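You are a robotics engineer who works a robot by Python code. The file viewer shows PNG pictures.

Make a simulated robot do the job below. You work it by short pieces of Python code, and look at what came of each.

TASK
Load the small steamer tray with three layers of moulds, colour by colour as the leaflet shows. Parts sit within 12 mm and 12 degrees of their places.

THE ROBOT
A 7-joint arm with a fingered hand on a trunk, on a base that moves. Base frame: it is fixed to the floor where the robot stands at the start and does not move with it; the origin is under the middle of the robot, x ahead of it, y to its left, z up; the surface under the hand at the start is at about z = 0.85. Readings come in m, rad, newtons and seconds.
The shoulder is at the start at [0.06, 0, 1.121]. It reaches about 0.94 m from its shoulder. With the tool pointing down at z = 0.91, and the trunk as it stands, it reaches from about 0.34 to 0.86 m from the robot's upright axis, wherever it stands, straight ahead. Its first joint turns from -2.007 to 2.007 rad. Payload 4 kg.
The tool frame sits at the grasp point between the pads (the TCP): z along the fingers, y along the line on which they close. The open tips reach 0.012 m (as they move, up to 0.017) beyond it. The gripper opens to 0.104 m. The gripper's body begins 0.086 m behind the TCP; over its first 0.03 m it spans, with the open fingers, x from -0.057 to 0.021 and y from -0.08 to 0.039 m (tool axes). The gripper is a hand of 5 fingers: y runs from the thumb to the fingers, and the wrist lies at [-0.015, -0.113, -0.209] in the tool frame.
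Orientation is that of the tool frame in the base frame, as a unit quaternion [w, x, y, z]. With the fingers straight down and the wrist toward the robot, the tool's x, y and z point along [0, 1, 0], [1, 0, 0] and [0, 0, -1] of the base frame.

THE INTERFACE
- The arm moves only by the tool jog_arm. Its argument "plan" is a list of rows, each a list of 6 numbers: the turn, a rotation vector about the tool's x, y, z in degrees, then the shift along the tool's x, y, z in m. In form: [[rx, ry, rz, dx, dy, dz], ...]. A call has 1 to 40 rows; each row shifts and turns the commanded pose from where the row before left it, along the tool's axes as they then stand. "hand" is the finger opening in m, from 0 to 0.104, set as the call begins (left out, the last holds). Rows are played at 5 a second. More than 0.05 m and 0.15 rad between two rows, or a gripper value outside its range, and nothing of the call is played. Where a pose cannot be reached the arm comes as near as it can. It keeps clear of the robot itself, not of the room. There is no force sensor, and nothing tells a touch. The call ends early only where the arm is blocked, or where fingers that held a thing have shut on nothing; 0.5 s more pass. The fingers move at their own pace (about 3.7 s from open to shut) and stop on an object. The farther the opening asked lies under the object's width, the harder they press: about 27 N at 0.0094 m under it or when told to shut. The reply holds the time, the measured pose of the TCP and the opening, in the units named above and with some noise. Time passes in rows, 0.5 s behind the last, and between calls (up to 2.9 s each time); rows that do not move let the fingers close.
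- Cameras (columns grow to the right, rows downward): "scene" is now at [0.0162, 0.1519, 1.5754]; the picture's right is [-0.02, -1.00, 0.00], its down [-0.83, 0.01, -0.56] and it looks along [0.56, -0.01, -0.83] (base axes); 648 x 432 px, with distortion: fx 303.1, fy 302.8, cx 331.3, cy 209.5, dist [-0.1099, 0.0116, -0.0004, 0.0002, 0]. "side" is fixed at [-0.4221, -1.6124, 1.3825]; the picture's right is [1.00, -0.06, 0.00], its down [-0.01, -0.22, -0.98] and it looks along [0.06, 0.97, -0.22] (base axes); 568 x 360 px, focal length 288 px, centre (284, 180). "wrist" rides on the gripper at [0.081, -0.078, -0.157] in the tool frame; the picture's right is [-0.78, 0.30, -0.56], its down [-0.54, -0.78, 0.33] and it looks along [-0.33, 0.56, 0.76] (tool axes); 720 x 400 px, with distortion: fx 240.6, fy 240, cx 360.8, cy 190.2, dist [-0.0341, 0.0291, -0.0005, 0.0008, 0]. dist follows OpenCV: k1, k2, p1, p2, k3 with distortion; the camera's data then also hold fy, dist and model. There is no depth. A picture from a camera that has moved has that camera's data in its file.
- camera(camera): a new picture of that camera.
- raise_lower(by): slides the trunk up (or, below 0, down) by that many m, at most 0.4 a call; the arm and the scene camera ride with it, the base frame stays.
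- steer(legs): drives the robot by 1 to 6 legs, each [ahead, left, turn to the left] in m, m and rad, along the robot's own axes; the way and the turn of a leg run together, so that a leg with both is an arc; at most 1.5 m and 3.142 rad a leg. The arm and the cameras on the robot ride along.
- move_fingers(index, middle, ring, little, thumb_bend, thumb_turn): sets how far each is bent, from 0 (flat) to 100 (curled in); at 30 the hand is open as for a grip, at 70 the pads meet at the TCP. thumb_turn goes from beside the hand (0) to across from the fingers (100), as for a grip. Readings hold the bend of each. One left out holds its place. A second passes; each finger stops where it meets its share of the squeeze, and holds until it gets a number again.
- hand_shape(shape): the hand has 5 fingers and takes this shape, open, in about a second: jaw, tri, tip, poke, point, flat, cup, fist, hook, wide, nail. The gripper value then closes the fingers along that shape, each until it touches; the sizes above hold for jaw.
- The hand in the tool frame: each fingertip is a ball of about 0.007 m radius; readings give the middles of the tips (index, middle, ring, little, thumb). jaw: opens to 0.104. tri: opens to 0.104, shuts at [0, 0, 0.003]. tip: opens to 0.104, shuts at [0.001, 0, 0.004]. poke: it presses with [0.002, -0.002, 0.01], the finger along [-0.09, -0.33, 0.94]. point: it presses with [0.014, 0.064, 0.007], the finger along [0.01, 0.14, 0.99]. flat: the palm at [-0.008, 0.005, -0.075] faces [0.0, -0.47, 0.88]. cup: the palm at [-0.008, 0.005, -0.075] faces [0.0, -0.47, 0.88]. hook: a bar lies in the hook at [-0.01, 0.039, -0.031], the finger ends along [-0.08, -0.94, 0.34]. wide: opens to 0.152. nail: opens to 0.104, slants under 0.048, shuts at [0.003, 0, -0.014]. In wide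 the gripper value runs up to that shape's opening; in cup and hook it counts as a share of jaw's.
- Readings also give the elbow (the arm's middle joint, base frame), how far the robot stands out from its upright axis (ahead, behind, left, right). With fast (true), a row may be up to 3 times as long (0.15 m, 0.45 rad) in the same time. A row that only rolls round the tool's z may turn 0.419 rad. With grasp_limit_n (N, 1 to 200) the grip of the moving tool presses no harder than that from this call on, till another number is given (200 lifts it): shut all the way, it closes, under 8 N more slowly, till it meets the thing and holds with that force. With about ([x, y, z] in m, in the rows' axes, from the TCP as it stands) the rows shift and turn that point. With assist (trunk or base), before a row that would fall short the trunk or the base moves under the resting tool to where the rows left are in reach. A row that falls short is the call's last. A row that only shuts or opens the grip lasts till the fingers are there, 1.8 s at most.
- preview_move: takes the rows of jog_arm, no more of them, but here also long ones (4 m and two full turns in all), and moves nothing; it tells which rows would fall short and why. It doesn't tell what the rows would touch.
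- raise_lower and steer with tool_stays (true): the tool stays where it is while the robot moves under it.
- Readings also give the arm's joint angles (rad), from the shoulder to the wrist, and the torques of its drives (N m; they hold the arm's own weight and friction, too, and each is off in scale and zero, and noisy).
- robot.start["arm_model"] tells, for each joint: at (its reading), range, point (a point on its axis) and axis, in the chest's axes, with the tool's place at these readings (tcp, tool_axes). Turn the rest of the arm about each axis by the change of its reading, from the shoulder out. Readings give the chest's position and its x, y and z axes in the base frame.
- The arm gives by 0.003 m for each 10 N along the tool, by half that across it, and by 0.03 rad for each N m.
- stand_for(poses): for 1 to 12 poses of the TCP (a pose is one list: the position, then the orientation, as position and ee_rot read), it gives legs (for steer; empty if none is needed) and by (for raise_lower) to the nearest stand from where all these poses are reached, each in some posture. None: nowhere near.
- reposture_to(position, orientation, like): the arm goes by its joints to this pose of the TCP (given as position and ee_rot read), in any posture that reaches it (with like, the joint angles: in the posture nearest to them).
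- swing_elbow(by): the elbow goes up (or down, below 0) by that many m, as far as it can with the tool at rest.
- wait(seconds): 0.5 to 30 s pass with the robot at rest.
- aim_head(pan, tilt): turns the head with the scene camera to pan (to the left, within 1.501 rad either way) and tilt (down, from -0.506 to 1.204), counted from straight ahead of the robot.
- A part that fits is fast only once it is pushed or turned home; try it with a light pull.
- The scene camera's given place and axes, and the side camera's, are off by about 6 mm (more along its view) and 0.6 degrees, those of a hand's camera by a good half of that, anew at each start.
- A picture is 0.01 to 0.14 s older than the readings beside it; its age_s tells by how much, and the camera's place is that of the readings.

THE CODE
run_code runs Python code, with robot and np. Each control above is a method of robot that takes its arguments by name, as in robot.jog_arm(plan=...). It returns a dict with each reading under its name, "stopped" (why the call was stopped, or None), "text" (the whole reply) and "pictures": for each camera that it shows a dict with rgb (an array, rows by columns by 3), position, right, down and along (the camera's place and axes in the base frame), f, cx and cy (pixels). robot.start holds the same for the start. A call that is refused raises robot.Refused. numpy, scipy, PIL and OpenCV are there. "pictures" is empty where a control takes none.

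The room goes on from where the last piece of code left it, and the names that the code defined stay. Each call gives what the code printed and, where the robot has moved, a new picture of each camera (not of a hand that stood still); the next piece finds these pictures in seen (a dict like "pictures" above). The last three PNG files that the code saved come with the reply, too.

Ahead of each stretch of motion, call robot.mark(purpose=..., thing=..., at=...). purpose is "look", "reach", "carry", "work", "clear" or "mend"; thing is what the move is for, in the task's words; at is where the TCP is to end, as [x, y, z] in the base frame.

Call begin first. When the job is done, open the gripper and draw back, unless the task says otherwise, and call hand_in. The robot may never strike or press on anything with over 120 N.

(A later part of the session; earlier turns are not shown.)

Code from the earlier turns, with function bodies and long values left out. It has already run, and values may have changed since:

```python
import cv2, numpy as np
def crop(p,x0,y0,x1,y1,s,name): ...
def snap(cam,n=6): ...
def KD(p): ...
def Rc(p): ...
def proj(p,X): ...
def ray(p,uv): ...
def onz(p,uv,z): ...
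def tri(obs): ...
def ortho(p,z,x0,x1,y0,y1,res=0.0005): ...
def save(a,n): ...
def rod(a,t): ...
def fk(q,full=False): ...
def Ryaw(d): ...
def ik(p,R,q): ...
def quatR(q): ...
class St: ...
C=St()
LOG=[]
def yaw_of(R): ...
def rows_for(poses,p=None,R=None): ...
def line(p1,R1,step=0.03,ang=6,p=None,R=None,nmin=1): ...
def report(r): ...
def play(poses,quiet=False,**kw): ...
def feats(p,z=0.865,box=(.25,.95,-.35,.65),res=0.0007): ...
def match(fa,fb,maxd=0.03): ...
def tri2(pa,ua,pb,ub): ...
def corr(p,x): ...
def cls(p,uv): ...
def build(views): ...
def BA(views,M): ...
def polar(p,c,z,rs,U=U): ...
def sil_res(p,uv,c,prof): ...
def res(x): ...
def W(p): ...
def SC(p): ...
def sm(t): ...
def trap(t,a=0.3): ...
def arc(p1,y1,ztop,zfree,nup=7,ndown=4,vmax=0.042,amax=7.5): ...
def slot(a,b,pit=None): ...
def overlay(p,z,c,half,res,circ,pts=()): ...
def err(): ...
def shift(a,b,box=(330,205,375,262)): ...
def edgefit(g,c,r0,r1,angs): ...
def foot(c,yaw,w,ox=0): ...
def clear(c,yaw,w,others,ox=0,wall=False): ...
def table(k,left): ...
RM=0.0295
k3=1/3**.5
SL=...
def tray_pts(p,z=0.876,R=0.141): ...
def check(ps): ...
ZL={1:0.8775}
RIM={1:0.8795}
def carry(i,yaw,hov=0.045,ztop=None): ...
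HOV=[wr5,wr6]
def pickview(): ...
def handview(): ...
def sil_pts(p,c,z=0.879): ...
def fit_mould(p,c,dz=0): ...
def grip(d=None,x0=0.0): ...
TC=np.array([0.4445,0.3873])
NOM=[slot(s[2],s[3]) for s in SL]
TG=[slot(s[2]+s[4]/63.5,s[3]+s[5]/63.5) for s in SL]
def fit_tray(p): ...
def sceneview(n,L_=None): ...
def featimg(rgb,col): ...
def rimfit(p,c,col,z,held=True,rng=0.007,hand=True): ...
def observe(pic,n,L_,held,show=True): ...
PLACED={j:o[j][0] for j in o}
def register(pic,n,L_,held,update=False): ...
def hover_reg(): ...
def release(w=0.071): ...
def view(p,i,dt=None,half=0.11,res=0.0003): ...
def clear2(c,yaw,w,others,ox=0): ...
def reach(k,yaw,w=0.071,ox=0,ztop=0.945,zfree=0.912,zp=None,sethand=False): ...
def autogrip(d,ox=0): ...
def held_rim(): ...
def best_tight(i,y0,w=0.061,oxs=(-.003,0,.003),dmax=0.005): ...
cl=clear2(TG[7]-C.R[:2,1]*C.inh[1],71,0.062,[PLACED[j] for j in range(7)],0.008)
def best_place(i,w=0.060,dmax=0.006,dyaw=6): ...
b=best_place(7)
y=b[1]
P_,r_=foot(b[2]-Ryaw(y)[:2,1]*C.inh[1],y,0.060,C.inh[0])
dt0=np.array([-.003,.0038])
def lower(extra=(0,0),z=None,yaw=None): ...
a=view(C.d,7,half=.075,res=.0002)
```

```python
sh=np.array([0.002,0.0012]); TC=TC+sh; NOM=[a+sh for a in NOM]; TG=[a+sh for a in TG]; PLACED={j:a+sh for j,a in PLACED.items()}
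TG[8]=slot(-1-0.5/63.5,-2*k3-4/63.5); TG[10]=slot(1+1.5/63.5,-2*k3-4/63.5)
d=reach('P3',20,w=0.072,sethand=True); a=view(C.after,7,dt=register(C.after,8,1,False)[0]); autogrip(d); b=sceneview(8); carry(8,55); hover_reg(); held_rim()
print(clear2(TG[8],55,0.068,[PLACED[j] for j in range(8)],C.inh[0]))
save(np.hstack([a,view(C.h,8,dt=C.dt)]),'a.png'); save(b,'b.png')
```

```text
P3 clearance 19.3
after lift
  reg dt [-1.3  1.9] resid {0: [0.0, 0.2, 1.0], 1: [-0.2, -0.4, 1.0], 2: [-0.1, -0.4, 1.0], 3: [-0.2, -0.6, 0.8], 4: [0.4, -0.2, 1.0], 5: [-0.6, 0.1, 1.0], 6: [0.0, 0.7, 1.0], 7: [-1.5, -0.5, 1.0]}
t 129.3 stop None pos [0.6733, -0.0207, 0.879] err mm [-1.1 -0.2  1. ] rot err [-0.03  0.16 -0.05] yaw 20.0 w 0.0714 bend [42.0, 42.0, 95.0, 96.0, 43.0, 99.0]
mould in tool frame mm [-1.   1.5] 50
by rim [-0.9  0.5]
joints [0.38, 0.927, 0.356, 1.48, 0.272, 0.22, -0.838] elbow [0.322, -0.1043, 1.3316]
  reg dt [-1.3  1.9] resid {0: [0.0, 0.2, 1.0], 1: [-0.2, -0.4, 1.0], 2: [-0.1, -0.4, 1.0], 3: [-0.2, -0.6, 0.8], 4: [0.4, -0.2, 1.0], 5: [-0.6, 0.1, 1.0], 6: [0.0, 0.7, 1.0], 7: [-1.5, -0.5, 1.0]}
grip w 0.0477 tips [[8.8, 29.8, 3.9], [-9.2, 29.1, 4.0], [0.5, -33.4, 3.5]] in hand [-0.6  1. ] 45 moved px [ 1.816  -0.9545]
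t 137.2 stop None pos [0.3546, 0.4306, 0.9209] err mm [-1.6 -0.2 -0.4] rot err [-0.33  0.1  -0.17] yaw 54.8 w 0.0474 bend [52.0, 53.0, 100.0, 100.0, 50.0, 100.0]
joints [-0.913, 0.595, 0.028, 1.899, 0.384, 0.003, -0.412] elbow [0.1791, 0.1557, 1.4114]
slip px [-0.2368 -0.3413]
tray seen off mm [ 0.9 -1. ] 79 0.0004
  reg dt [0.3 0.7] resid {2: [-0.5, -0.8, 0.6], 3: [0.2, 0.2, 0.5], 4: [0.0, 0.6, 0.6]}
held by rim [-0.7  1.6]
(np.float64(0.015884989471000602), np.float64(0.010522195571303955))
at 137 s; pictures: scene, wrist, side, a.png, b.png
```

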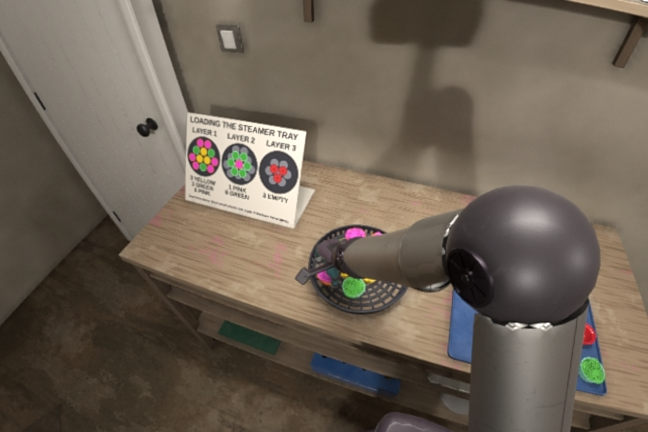

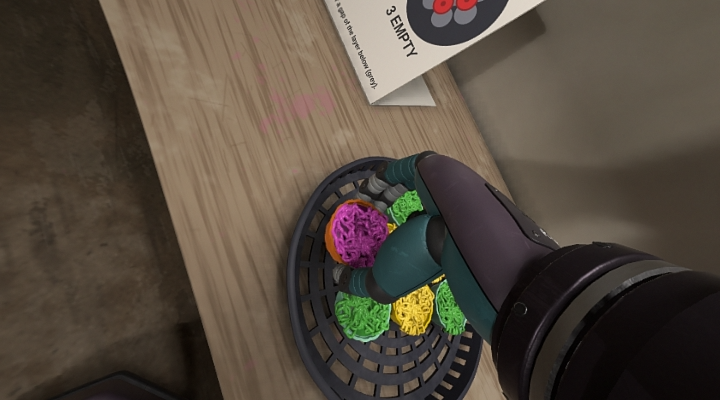

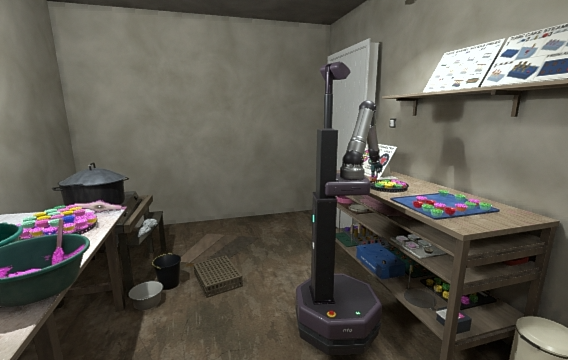

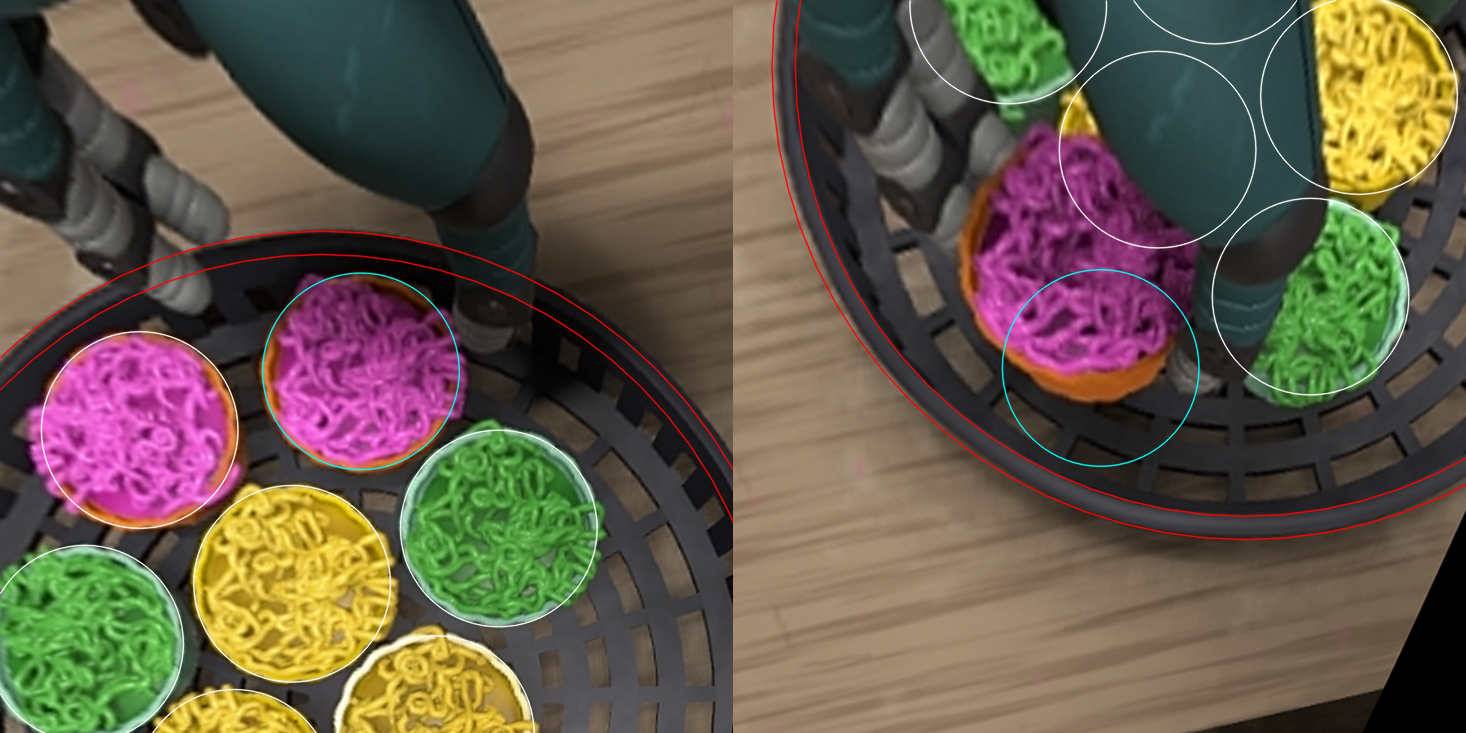

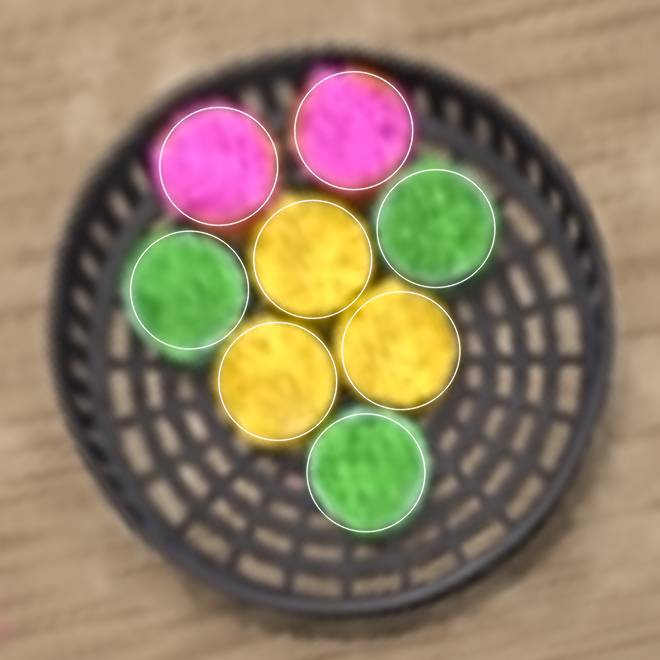

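```python
PLACED[7]+=[-.0013,-.0005]
TG[8]=slot(-1+0.5/63.5,-2*k3-4/63.5)
lower(); release(); a=view(C.o,8)
bt=best_tight(9,21,oxs=(-.005,-.003)); TG[9]=bt[-.005][2]
d=reach('P7',10,ox=-0.003); autogrip(d,-0.003); b=sceneview(9); carry(9,bt[-.005][1]); hover_reg(); held_rim(); bp=best_place(9,0.062)
save(np.hstack([view(C.h,9,dt=C.dt),handview()]),'a.png'); save(np.hstack([a[:660],b]),'b.png')
```

```text
t 139.1 stop None pos [0.3533, 0.429, 0.8761] err mm [-3.2 -1.5 -0.2] rot err [-0.33  0.1  -0.17] yaw 54.8 w 0.0473 bend [52.0, 53.0, 100.0, 100.0, 51.0, 100.0]
  reg dt [ 1.8 -0.3] resid {2: [-0.8, -0.6, 0.5], 3: [0.4, 0.3, 0.5]}
corr [ 0.3 -0.3] shift px [0.0607 0.7352] vs target mm [-3.6 -1.1] tq -15.13 -15.02
released w 0.0723 [[9.3, 42.2, 3.9], [-8.4, 42.7, 4.0], [-0.1, -44.4, 3.0]] settle px [-0.2594  0.16  ]
  reg dt [ 1.8 -0.3] resid {2: [-0.8, -0.6, 0.5], 3: [0.4, 0.3, 0.5], 8: [2.5, 0.0, 0.5]}
ox -0.005 clear 3.0 yaw 24 off [-1.5  4.5] gap 5.2
ox -0.003 clear 1.5 yaw 26 off [0. 5.] gap 4.0
P7 clearance 37.0
t 146.1 stop None pos [0.4975, 0.0112, 0.8782] err mm [-1.  -1.   0.2] rot err [ 0.    0.   -0.02] yaw 10.0 w 0.0724 bend [43.0, 42.0, 95.0, 96.0, 42.0, 99.0]
mould in tool frame mm [-2.1  1.4] 50
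by rim [-2.1  0.5]
joints [0.442, 0.637, 0.417, 2.162, 0.141, -0.237, -0.501] elbow [0.2471, -0.0918, 1.4039]
grip w 0.0476 tips [[9.1, 27.7, 4.2], [-9.0, 29.0, 3.6], [0.6, -34.6, 2.9]] in hand [-2.6 -0.1] 47 moved px [0.1705 1.2109]
t 152.7 stop None pos [0.4021, 0.4829, 0.921] err mm [-2.4  0.1 -0.3] rot err [-0.06 -0.1  -0.17] yaw 23.8 w 0.047 bend [53.0, 53.0, 100.0, 100.0, 50.0, 100.0]
joints [-1.663, 0.993, -0.935, 1.604, 0.859, 0.382, 0.066] elbow [0.0342, 0.2928, 1.312]
slip px [-0.5978  0.2254]
tray seen off mm [ 1.5 -0.1] 67 0.0004
  reg dt [ 1.4 -0.4] resid {2: [-0.8, 0.2, 0.8], 3: [-0.4, -0.0, 1.0], 4: [0.2, 1.2, 0.3], 8: [1.6, -0.3, 0.8]}
held by rim [-1.7  0.7]
yaw 25 off [-0.5  5.5] gap 4.6 clear [1.6 6.3]
at 153 s; pictures: scene, wrist, side, a.png, b.png
```

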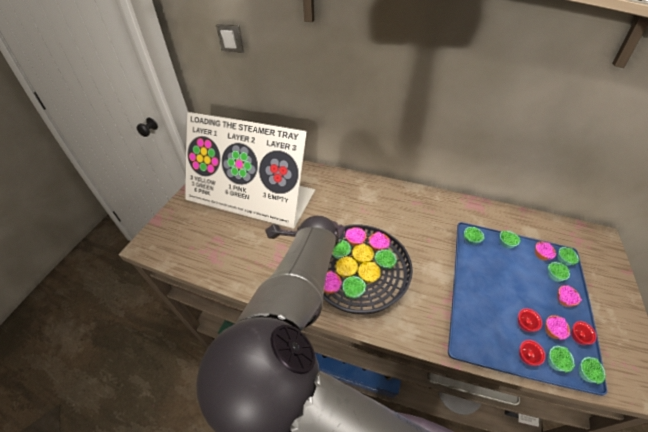

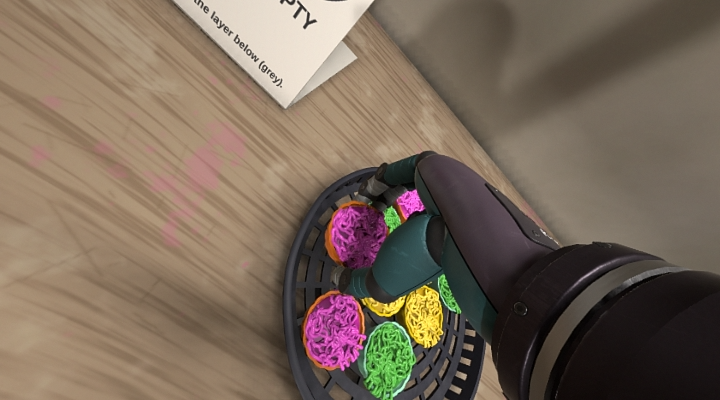

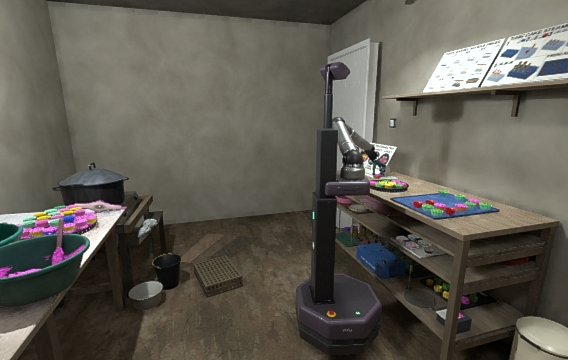

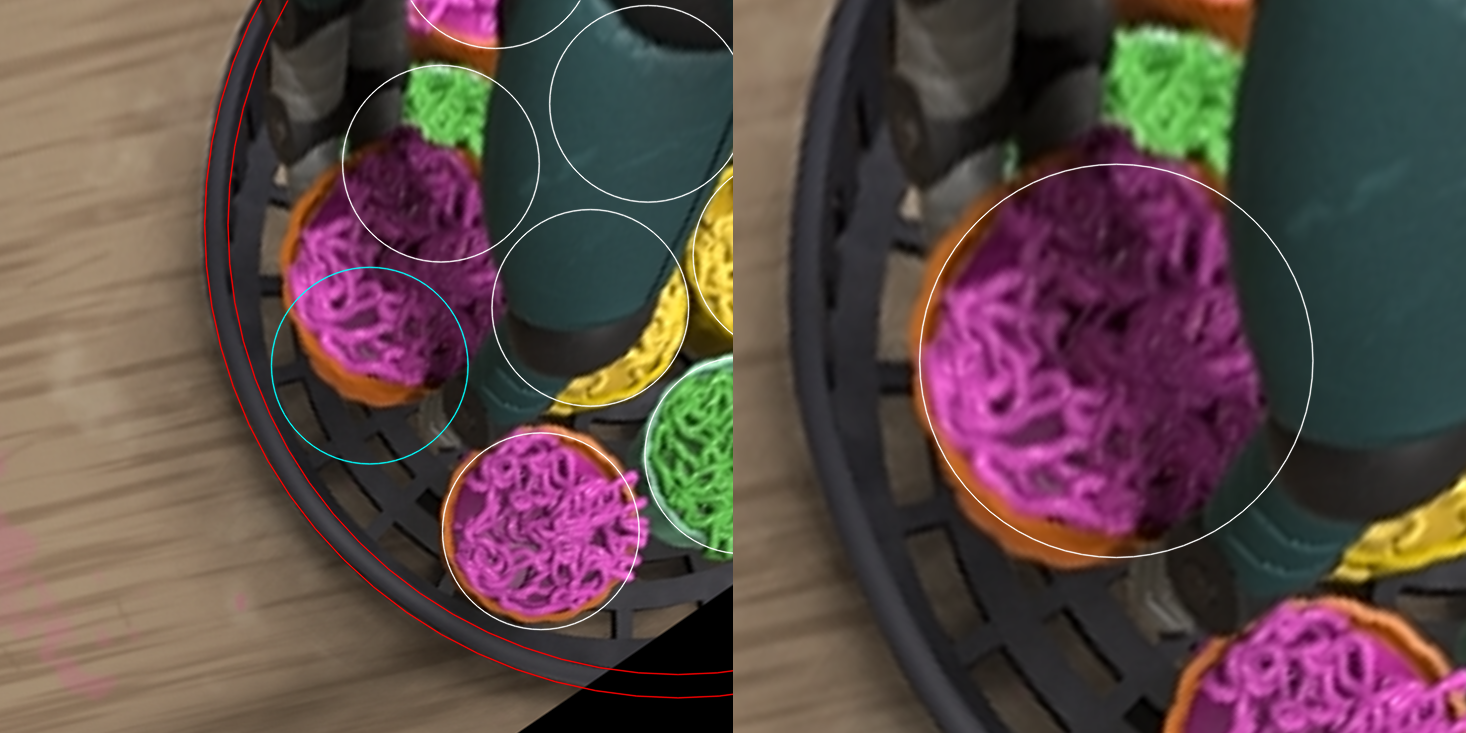

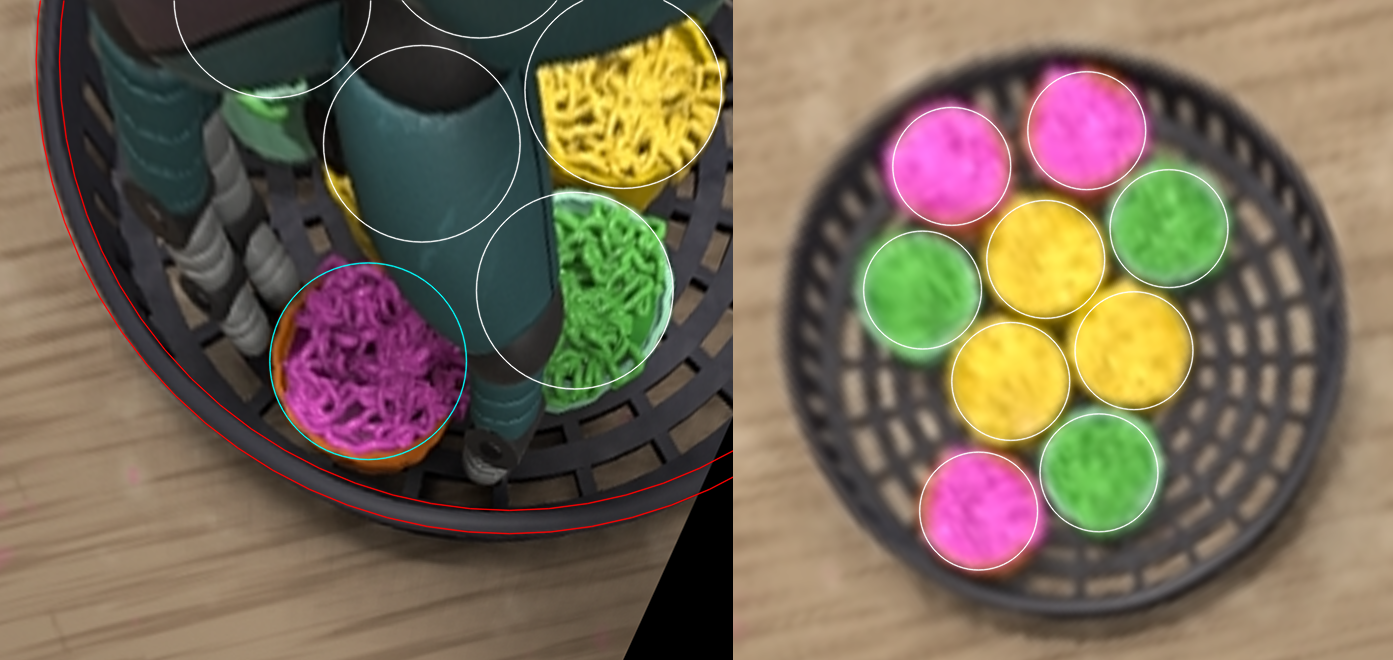

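```python
PLACED[8]+=[.001,0]; C.inh=np.array([-.002,.0005]); TG[9]=NOM[9]+[-.0004,.005]
print(clear2(TG[9],24,0.062,[PLACED[j] for j in range(9)],C.inh[0]))
lower(yaw=24); a=view(C.d,9,half=.075,res=.0002); release(0.061); save(np.hstack([a,view(C.o,9,half=.075,res=.0002)]),'a.png')
```

```text
(np.float64(-6.556740999243138e-05), np.float64(0.007974502119493417))
t 154.3 stop None pos [0.405, 0.4818, 0.8762] err mm [-1.9 -0.5 -0.1] rot err [-0.06 -0.1  -0.17] yaw 23.8 w 0.047 bend [53.0, 53.0, 100.0, 100.0, 50.0, 100.0]
  reg dt [-0.2  0.3] resid {1: [-1.3, -0.4, 0.4], 2: [-0.5, 1.1, 0.6], 3: [0.1, -0.2, 0.7], 8: [0.3, -0.0, 0.7]}
corr [ 2.4 -0.6] shift px [0.0582 0.0116] vs target mm [ 1.2 -1.6] tq -16.78 -16.37
released w 0.0626 [[9.0, 38.2, 3.8], [-9.1, 38.0, 4.2], [1.4, -38.8, 3.0]] settle px [ 0.2436 -0.1002]
  reg dt [ 1.2 -0.5] resid {1: [-1.1, -0.4, 0.4], 2: [-0.3, 1.1, 0.6], 3: [0.3, -0.2, 0.7], 8: [0.1, -0.0, 0.7], 9: [-2.2, 1.9, 0.5]}
at 156 s; pictures: scene, wrist, side, a.png
```

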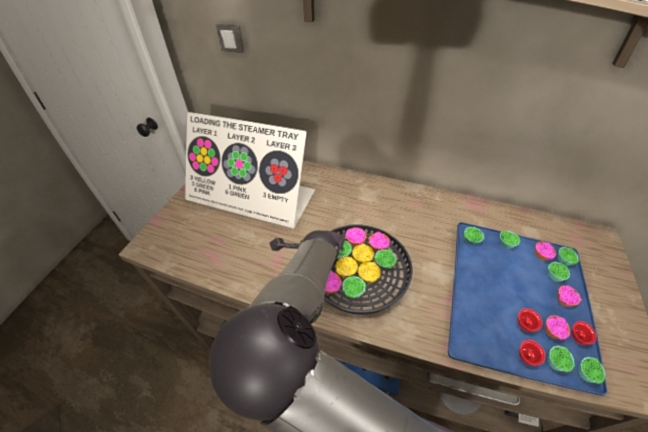

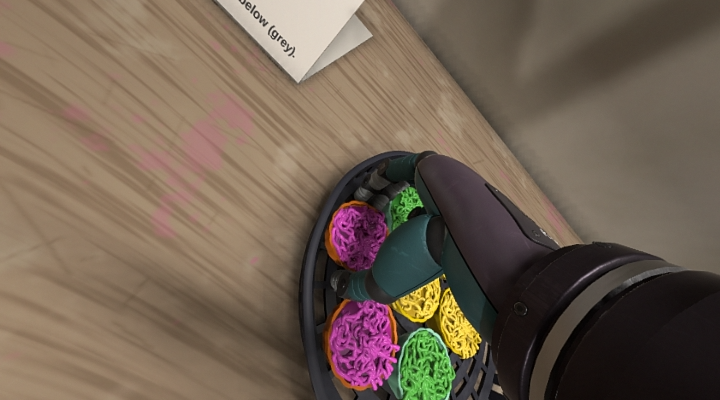

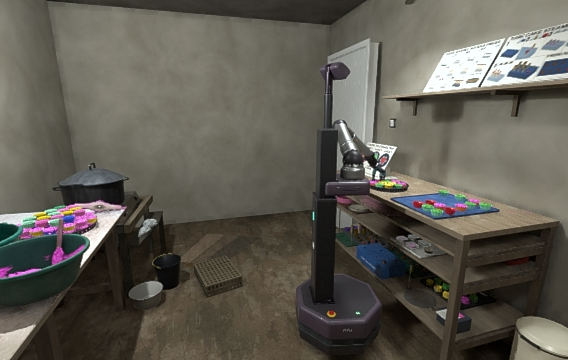

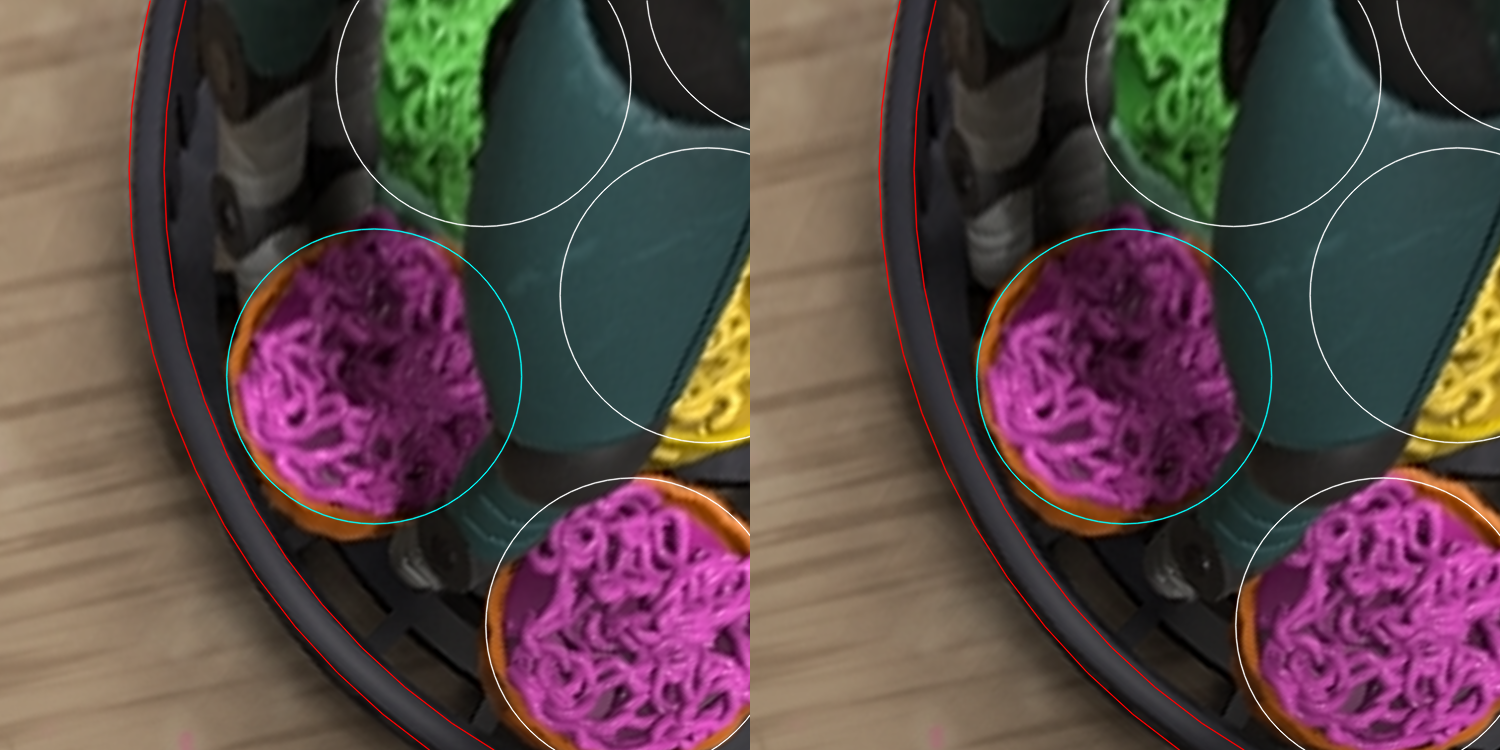

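```python
def shift_tray(sh):
    global TC,NOM,TG,PLACED
    sh=np.array(sh); TC=TC+sh; NOM=[a+sh for a in NOM]; TG=[a+sh for a in TG]; PLACED={j:a+sh for j,a in PLACED.items()}
shift_tray([.0014,-.0008]); PLACED[9]+=[-.0017,.0013]
TG[10]=slot(1+1.0/63.5,-2*k3-4.5/63.5)
for y in range(-35,-5,5): print(y,np.round(np.array(clear2(TG[10],y,0.068,[PLACED[j] for j in range(10)]))*1e3,1))
d=reach('P6',-20,w=0.071,sethand=True); autogrip(d); b=sceneview(10); carry(10,-20); hover_reg(); held_rim()
print(clear2(TG[10],-20,0.068,[PLACED[j] for j in range(10)],C.inh[0]))
save(np.hstack([view(C.h,10,dt=C.dt,half=.22,res=.0006),handview()]),'a.png'); save(b,'b.png')
```

```text
-35 [6.8 9.8]
-30 [10.5 12.4]
-25 [14.3  9.1]
-20 [17.2  6. ]
-15 [13.4  3.1]
-10 [9.5 0.3]
P6 clearance 12.2
after lift
  reg dt [-1.2  0.2] resid {2: [-0.3, -0.8, 0.8], 3: [-0.1, 0.2, 0.9], 4: [-0.0, 1.5, 0.3], 8: [0.2, 0.1, 0.7], 9: [-0.1, 0.1, 0.8]}
t 163.8 stop None pos [0.5274, -0.1294, 0.8759] err mm [-2.5 -1.  -2.1] rot err [0.09 0.07 0.21] yaw -19.8 w 0.0732 bend [42.0, 43.0, 95.0, 96.0, 42.0, 99.0]
mould in tool frame mm [2.1 1.2] 46
by rim [2.1 0.4]
joints [0.389, 0.656, 0.12, 2.023, 0.471, -0.202, -0.463] elbow [0.258, -0.0818, 1.3994]
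grip w 0.0465 tips [[8.9, 28.3, 4.1], [-8.8, 26.5, 4.2], [0.1, -34.9, 3.4]] in hand [ 1.4 -0.7] 40 moved px [ 0.5789 -0.0797]
t 171.2 stop None pos [0.3892, 0.3052, 0.921] err mm [-0.3  1.1 -0.3] rot err [0.09 0.07 0.21] yaw -19.8 w 0.046 bend [53.0, 54.0, 100.0, 100.0, 50.0, 100.0]
joints [-0.869, 0.576, 0.147, 1.953, 2.033, -0.808, -0.929] elbow [0.1845, 0.145, 1.4168]
slip px [ 0.0969 -0.2611]
tray seen off mm [-1.9  0.1] 111 0.0005
  reg dt [-2.4 -0.6] resid {0: [-0.4, 0.2, 1.0], 1: [-0.6, -0.4, 1.0], 2: [0.5, 0.7, 1.0], 3: [-0.0, -0.6, 1.0], 4: [-0.0, 0.2, 1.0], 5: [0.6, -1.5, 1.0], 6: [-0.4, 1.1, 1.0], 7: [-0.2, 0.5, 1.0], 8: [0.2, -2.4, 1.0], 9: [0.3, 0.1, 0.8]}
held by rim [-0.1 -1.5]
(np.float64(0.01893457114393829), np.float64(0.00490215404349203))
at 171 s; pictures: scene, wrist, side, a.png, b.png
```

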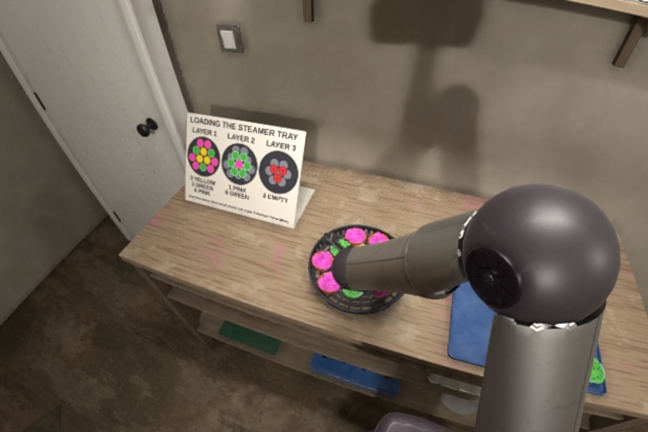

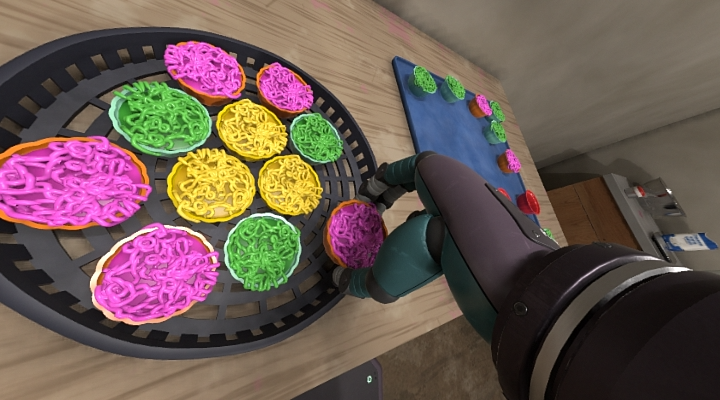

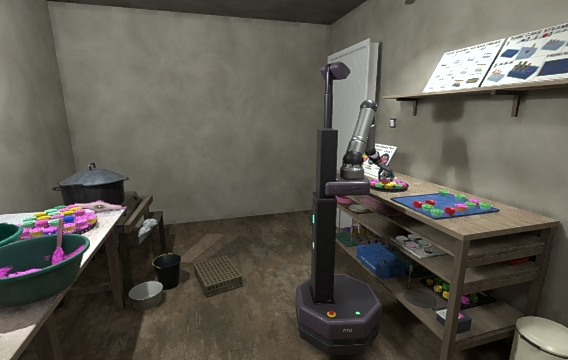

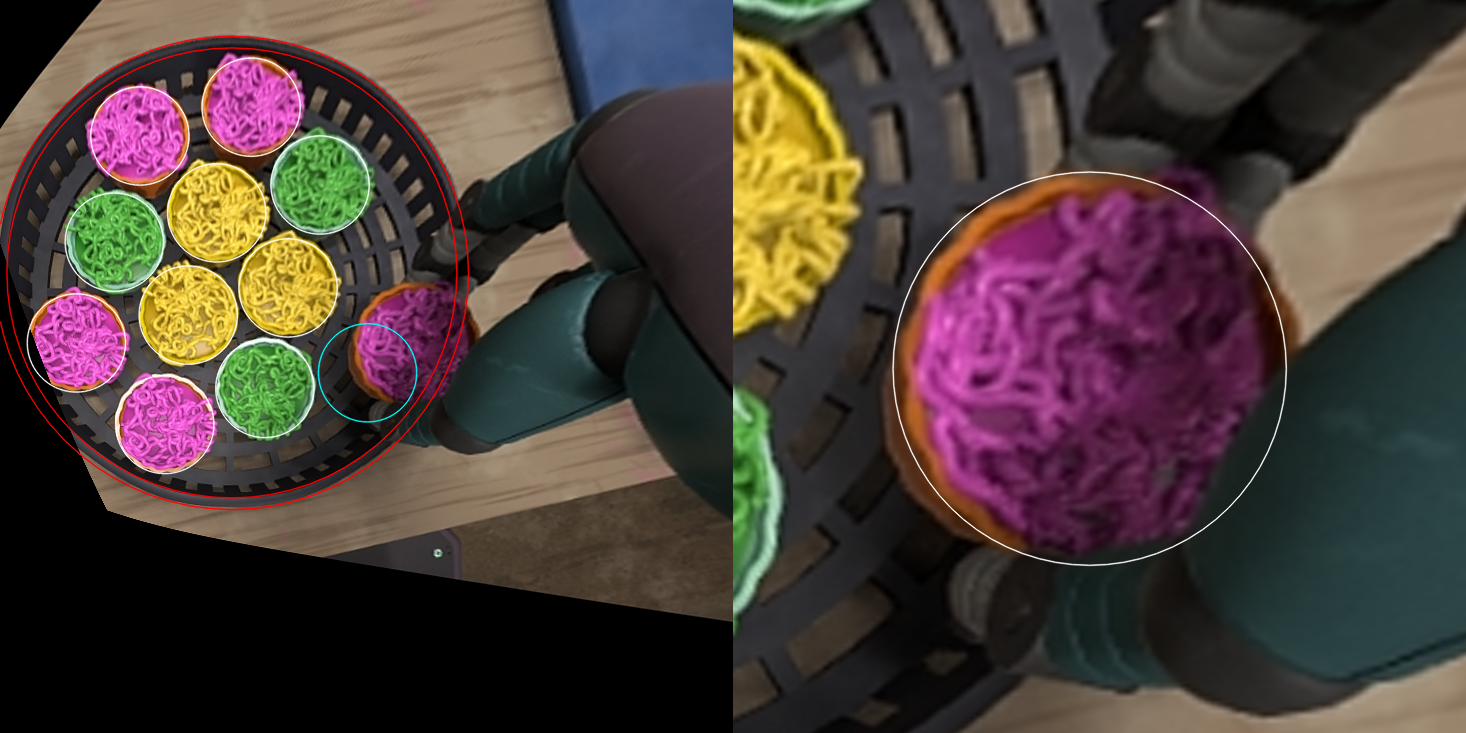

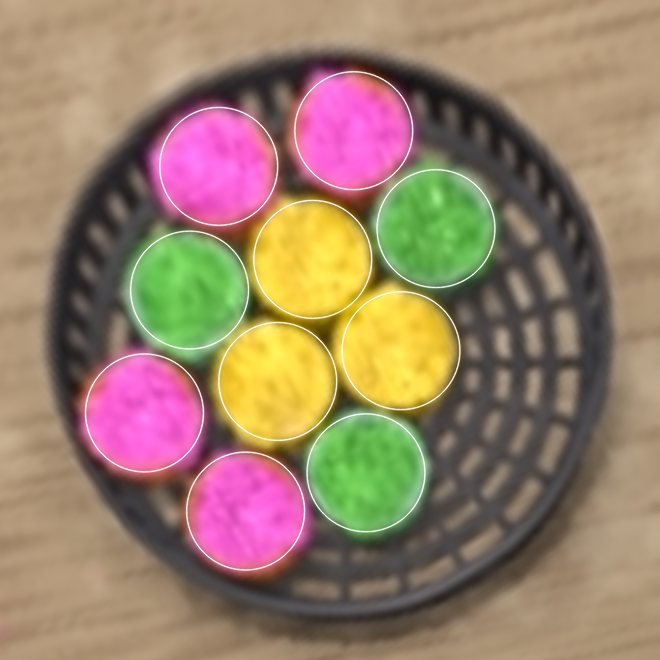

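```python
C.inh=np.array([.0008,-.0008]); TG[10]=slot(1+1.7/63.5,-2*k3-4.0/63.5)
lower(yaw=-23,z=0.8753); release(0.070); a=view(C.o,10)
bt=best_tight(11,7,oxs=(.003,.005)); TG[11]=bt[.005][2]
d=reach('P5',-30,ox=0.002); print(d)
save(np.hstack([a,pickview()]),'a.png'); save(sceneview(11),'b.png')
```

```text
t 172.6 stop None pos [0.3844, 0.3029, 0.8756] err mm [-1.6 -0.5  0.3] rot err [-0.06  0.1   0.25] yaw -22.7 w 0.046 bend [53.0, 54.0, 100.0, 100.0, 50.0, 100.0]
  reg dt [-3.4  0.1] resid {0: [-0.5, -0.1, 1.0], 1: [-0.2, -0.1, 1.0], 2: [0.5, 0.6, 1.0], 3: [0.1, -0.2, 0.9], 4: [-0.2, 0.7, 1.0], 5: [0.5, -1.5, 1.0], 6: [-0.9, 0.4, 0.7], 7: [-1.2, 0.4, 1.0], 8: [0.7, -2.5, 1.0], 9: [0.4, -0.6, 0.6]}
corr [-3.5 -0.7] shift px [ 0.0934 -0.0318] vs target mm [-1.3 -1.9] tq -13.77 -13.28
released w 0.0718 [[8.7, 41.1, 3.8], [-9.0, 42.2, 3.4], [-0.6, -42.8, 3.7]] settle px [0.4711 0.0082]
  reg dt [-3.4 -1.7] resid {0: [-0.3, -0.2, 1.0], 1: [-0.1, 0.2, 1.0], 2: [0.3, 0.2, 1.0], 3: [0.5, 0.1, 1.0], 4: [-0.5, 0.2, 1.0], 5: [0.3, -0.7, 1.0], 6: [-1.3, 0.2, 0.6], 7: [-0.7, 0.1, 1.0], 8: [-0.4, -0.9, 1.0], 9: [0.8, -0.4, 0.5], 10: [-0.7, 2.2, 0.5]}
ox 0.003 clear 0.6 yaw 7 off [ 3. -4.] gap 6.6
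ox 0.005 clear 2.4 yaw 8 off [ 2.  -4.5] gap 7.6
P5 clearance 19.2
t 180.1 stop None pos [0.6381, -0.152, 0.8767] err mm [-1.5 -0.2 -1.3] rot err [-0.11  0.2   0.26] yaw -29.7 w 0.0718 bend [43.0, 43.0, 95.0, 96.0, 42.0, 99.0]
mould in tool frame mm [2.1 0. ] 48
by rim [ 2.3 -0.6]
joints [0.188, 0.834, -0.058, 1.613, 2.049, -0.159, -1.792] elbow [0.3157, -0.0515, 1.3585]
[0.0021 0.    ]
at 180 s; pictures: scene, wrist, side, a.png, b.png
```

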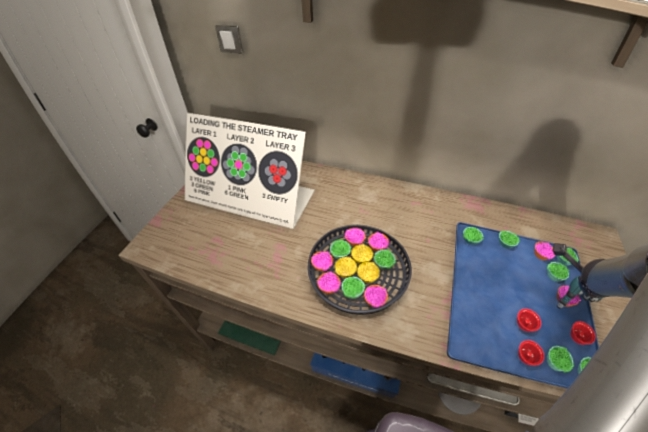

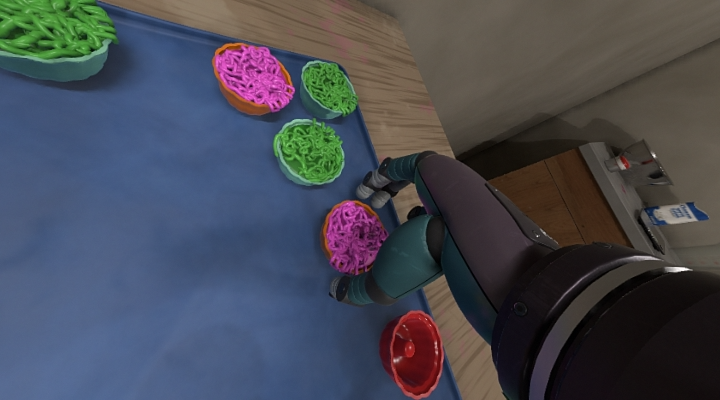

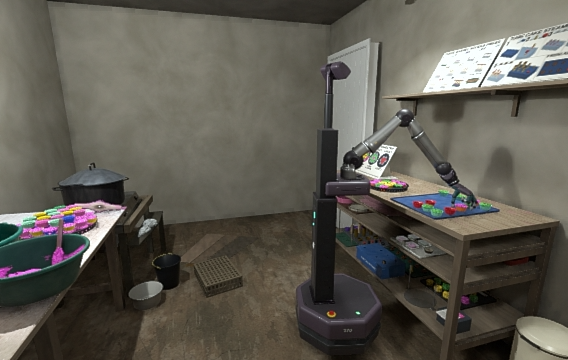

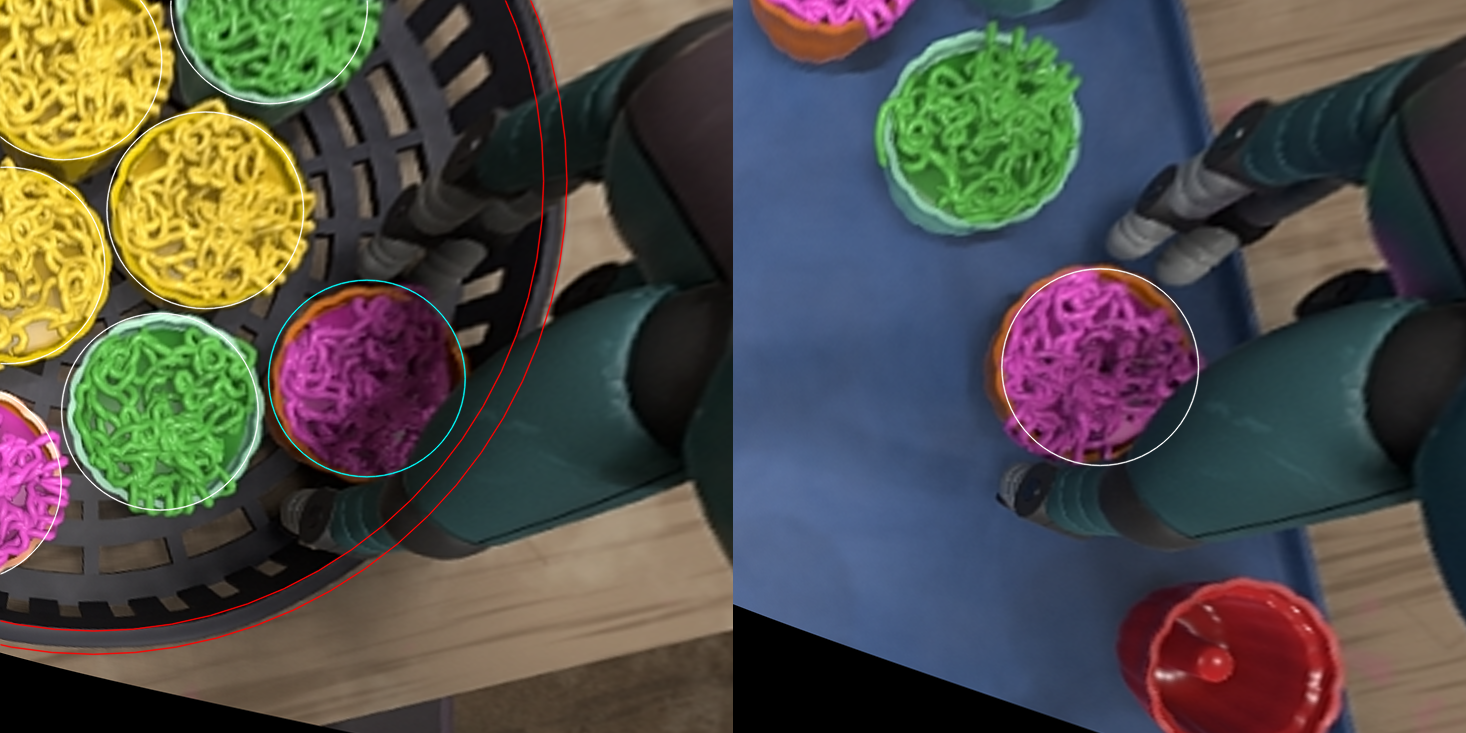

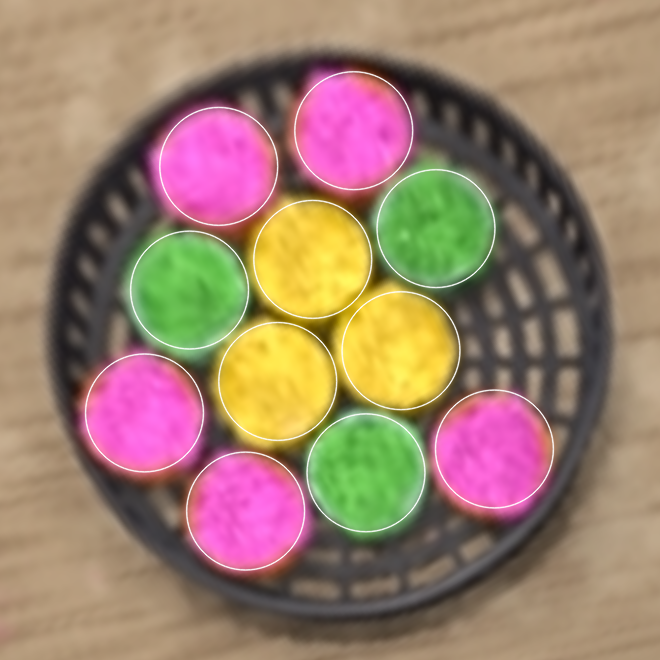

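```python
print(C.d['position'],C.o['position'])
PLACED[10]+=[-.0005,.0015]
grip([-0.001,0],x0=0.0035); carry(11,7); hover_reg(); held_rim(); bp=best_place(11,0.061)
save(np.hstack([view(C.h,11,dt=C.dt),handview()]),'a.png')
print({j:np.round((PLACED[j]-NOM[j])*1e3,1).tolist() for j in PLACED})
```

```text
[0.3439 0.4091 1.033 ] [0.3444 0.4079 1.0323]
grip w 0.046 tips [[7.7, 29.1, 4.2], [-8.8, 26.9, 4.1], [0.8, -33.8, 2.5]] in hand [2.7 0.1] 49 moved px [ 0.9201 -2.7699]
t 187.3 stop None pos [0.4548, 0.283, 0.9201] err mm [-1.9 -0.1 -1.2] rot err [-0.26  0.23  0.22] yaw 7.2 w 0.0457 bend [53.0, 55.0, 100.0, 100.0, 51.0, 100.0]
joints [-0.754, 0.55, -0.031, 1.991, 1.719, -0.339, -1.216] elbow [0.1927, 0.1248, 1.4184]
slip px [-0.5466 -0.0318]
tray seen off mm [-0.1 -1. ] 87 0.0005
  reg dt [-0.9 -1. ] resid {0: [0.0, 0.2, 1.0], 1: [-0.6, 0.2, 1.0], 2: [0.2, 0.2, 1.0], 3: [0.0, -0.7, 1.0], 4: [0.2, -0.1, 1.0], 5: [0.2, -0.3, 1.0], 6: [-0.2, 0.7, 1.0], 7: [0.0, 0.1, 1.0], 8: [-0.5, 1.6, 0.6], 9: [0.3, -0.3, 0.6], 10: [-0.3, -0.2, 1.0]}
held by rim [3.3 1.8]
yaw 6 off [ 3. -5.] gap 7.3 clear [2.  7.5]
{0: [0.3, 0.3], 1: [-0.1, -0.2], 2: [1.4, 1.8], 3: [1.9, -2.4], 4: [1.8, 0.1], 5: [-1.4, -0.7], 6: [0.9, 2.5], 7: [2.4, -2.7], 8: [-4.2, -4.7], 9: [-1.2, 5.3], 10: [-5.7, -2.9]}
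at 187 s; pictures: scene, wrist, side, a.png
```

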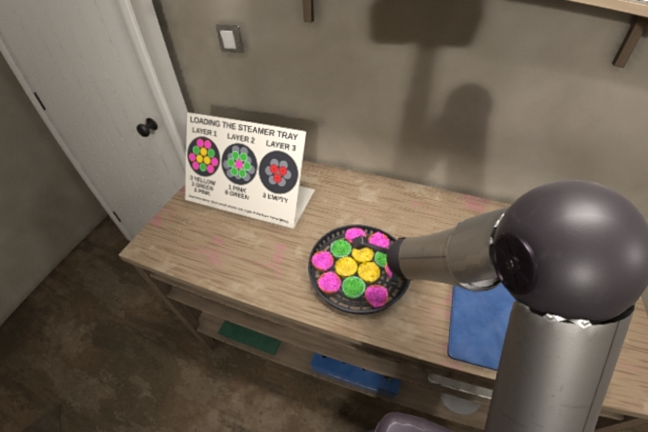

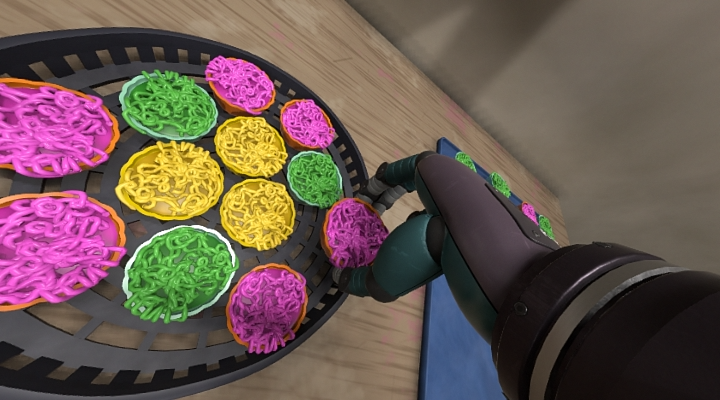

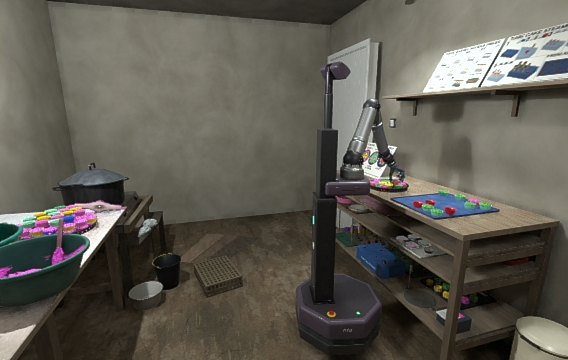

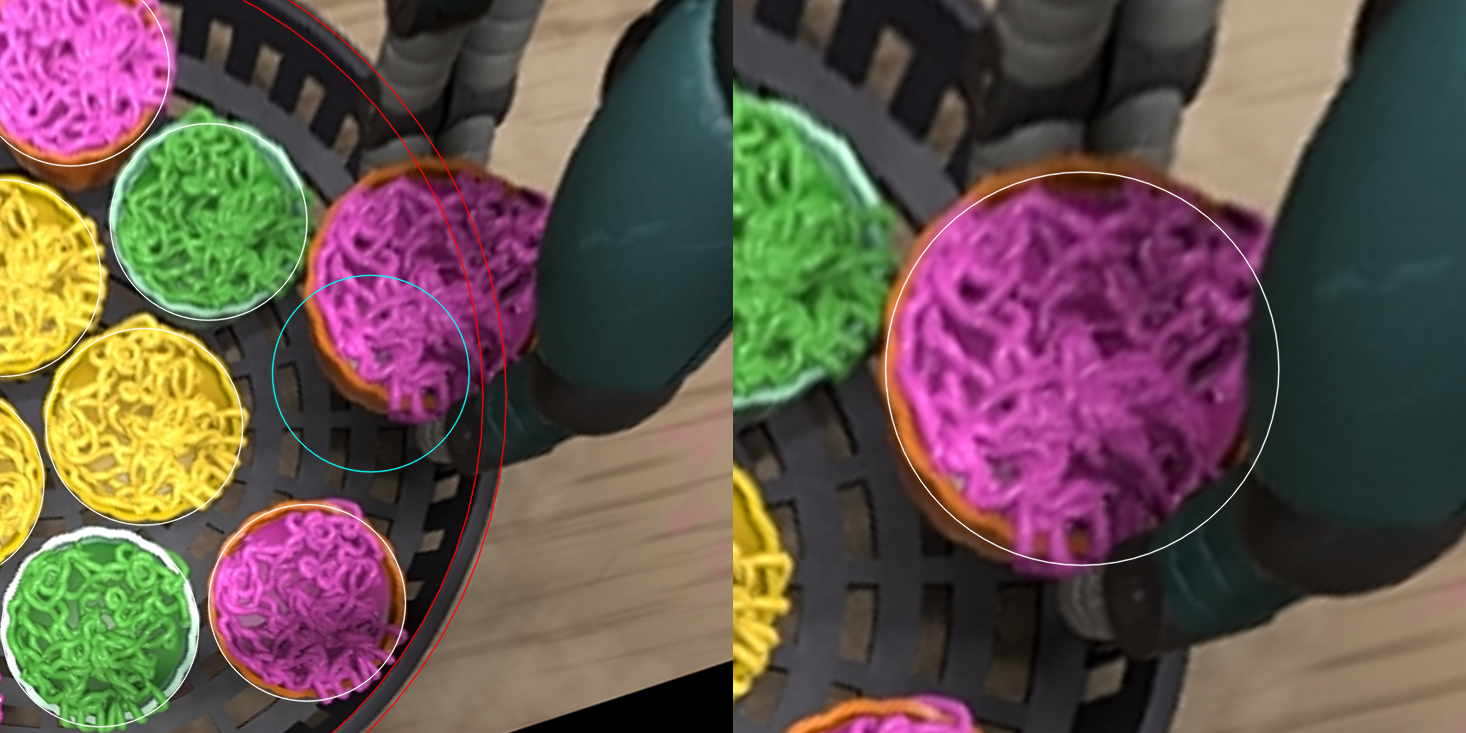

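```python
C.inh=np.array([.0032,.0009]); TG[11]=NOM[11]+[.002,-.0045]
lower(yaw=6,z=0.8755); release(0.061); a=view(C.o,11)
d=reach('P1',-8,w=0.072,sethand=True)
dt,o=register(C.after,12,1,False,True)
save(np.hstack([a,pickview()]),'a.png'); save(np.hstack([sceneview(12),overlay(W(C.after),RIM[1],TC+dt,.165,.0005,[(NOM[j]+dt,RM,(255,255,255)) for j in range(12)])]),'b.png')
```

```text
t 189.0 stop None pos [0.4529, 0.2808, 0.8746] err mm [-1.7 -1.2 -0.9] rot err [-0.16 -0.01  0.  ] yaw 6.0 w 0.0456 bend [53.0, 55.0, 100.0, 100.0, 51.0, 100.0]
  reg dt [-2.1 -0.9] resid {0: [-0.0, -0.3, 1.0], 1: [-0.4, -0.3, 1.0], 2: [0.5, 0.1, 1.0], 3: [0.8, 0.4, 1.0], 4: [-0.7, 0.3, 1.0], 5: [0.1, -1.0, 1.0], 6: [-0.9, -0.4, 1.0], 7: [-0.8, -0.4, 1.0], 8: [0.7, 1.5, 0.4], 9: [0.7, -0.8, 0.4], 10: [0.6, 0.6, 0.9]}
corr [-2.1 -1. ] shift px [0.5992 0.4111] vs target mm [ 0.4 -1.3] tq -14.2 -13.46
released w 0.0618 [[9.2, 37.9, 4.5], [-9.3, 38.5, 3.8], [0.1, -39.3, 3.5]] settle px [-0.1021  0.058 ]
  reg dt [-2.3 -0.6] resid {0: [-0.2, -0.5, 1.0], 1: [-0.0, -0.1, 1.0], 2: [0.1, -0.2, 1.0], 3: [0.3, 0.3, 1.0], 4: [-0.2, 0.3, 1.0], 5: [0.3, -0.5, 1.0], 6: [-0.3, -0.2, 1.0], 7: [-0.3, -0.1, 1.0], 8: [0.9, 1.6, 0.4], 9: [0.9, -1.5, 0.4], 10: [0.2, 0.5, 0.9], 11: [-1.5, 1.0, 0.5]}
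P1 clearance 15.9
after lift
  reg dt [-1.1  1.1] resid {0: [0.2, 0.1, 1.0], 1: [-0.0, 0.1, 1.0], 2: [0.1, -0.0, 1.0], 3: [-0.9, 0.1, 1.0], 4: [0.2, -0.3, 1.0], 5: [0.3, 0.1, 1.0], 6: [0.1, 0.5, 1.0], 7: [0.1, 0.1, 1.0], 8: [-0.3, 1.5, 0.6], 9: [0.1, -0.5, 0.6], 10: [-0.2, -0.1, 1.0], 11: [-1.0, -0.6, 1.0]}
t 197.3 stop None pos [0.7686, -0.0722, 0.8778] err mm [-2.4 -1.1 -0.2] rot err [-0.08  0.09 -0.03] yaw -8.0 w 0.0726 bend [42.0, 43.0, 95.0, 96.0, 43.0, 99.0]
mould in tool frame mm [0.7 0.5] 51
by rim [ 1.1 -0.1]
joints [0.356, 1.129, 0.466, 1.094, 2.241, -0.424, -2.555] elbow [0.3578, -0.1097, 1.2697]
  reg dt [-1.1  1.1] resid {0: [0.2, 0.1, 1.0], 1: [-0.0, 0.1, 1.0], 2: [0.1, -0.0, 1.0], 3: [-0.9, 0.1, 1.0], 4: [0.2, -0.3, 1.0], 5: [0.3, 0.1, 1.0], 6: [0.1, 0.5, 1.0], 7: [0.1, 0.1, 1.0], 8: [-0.3, 1.5, 0.6], 9: [0.1, -0.5, 0.6], 10: [-0.2, -0.1, 1.0], 11: [-1.0, -0.6, 1.0]}
at 197 s; pictures: scene, wrist, side, a.png, b.png
```

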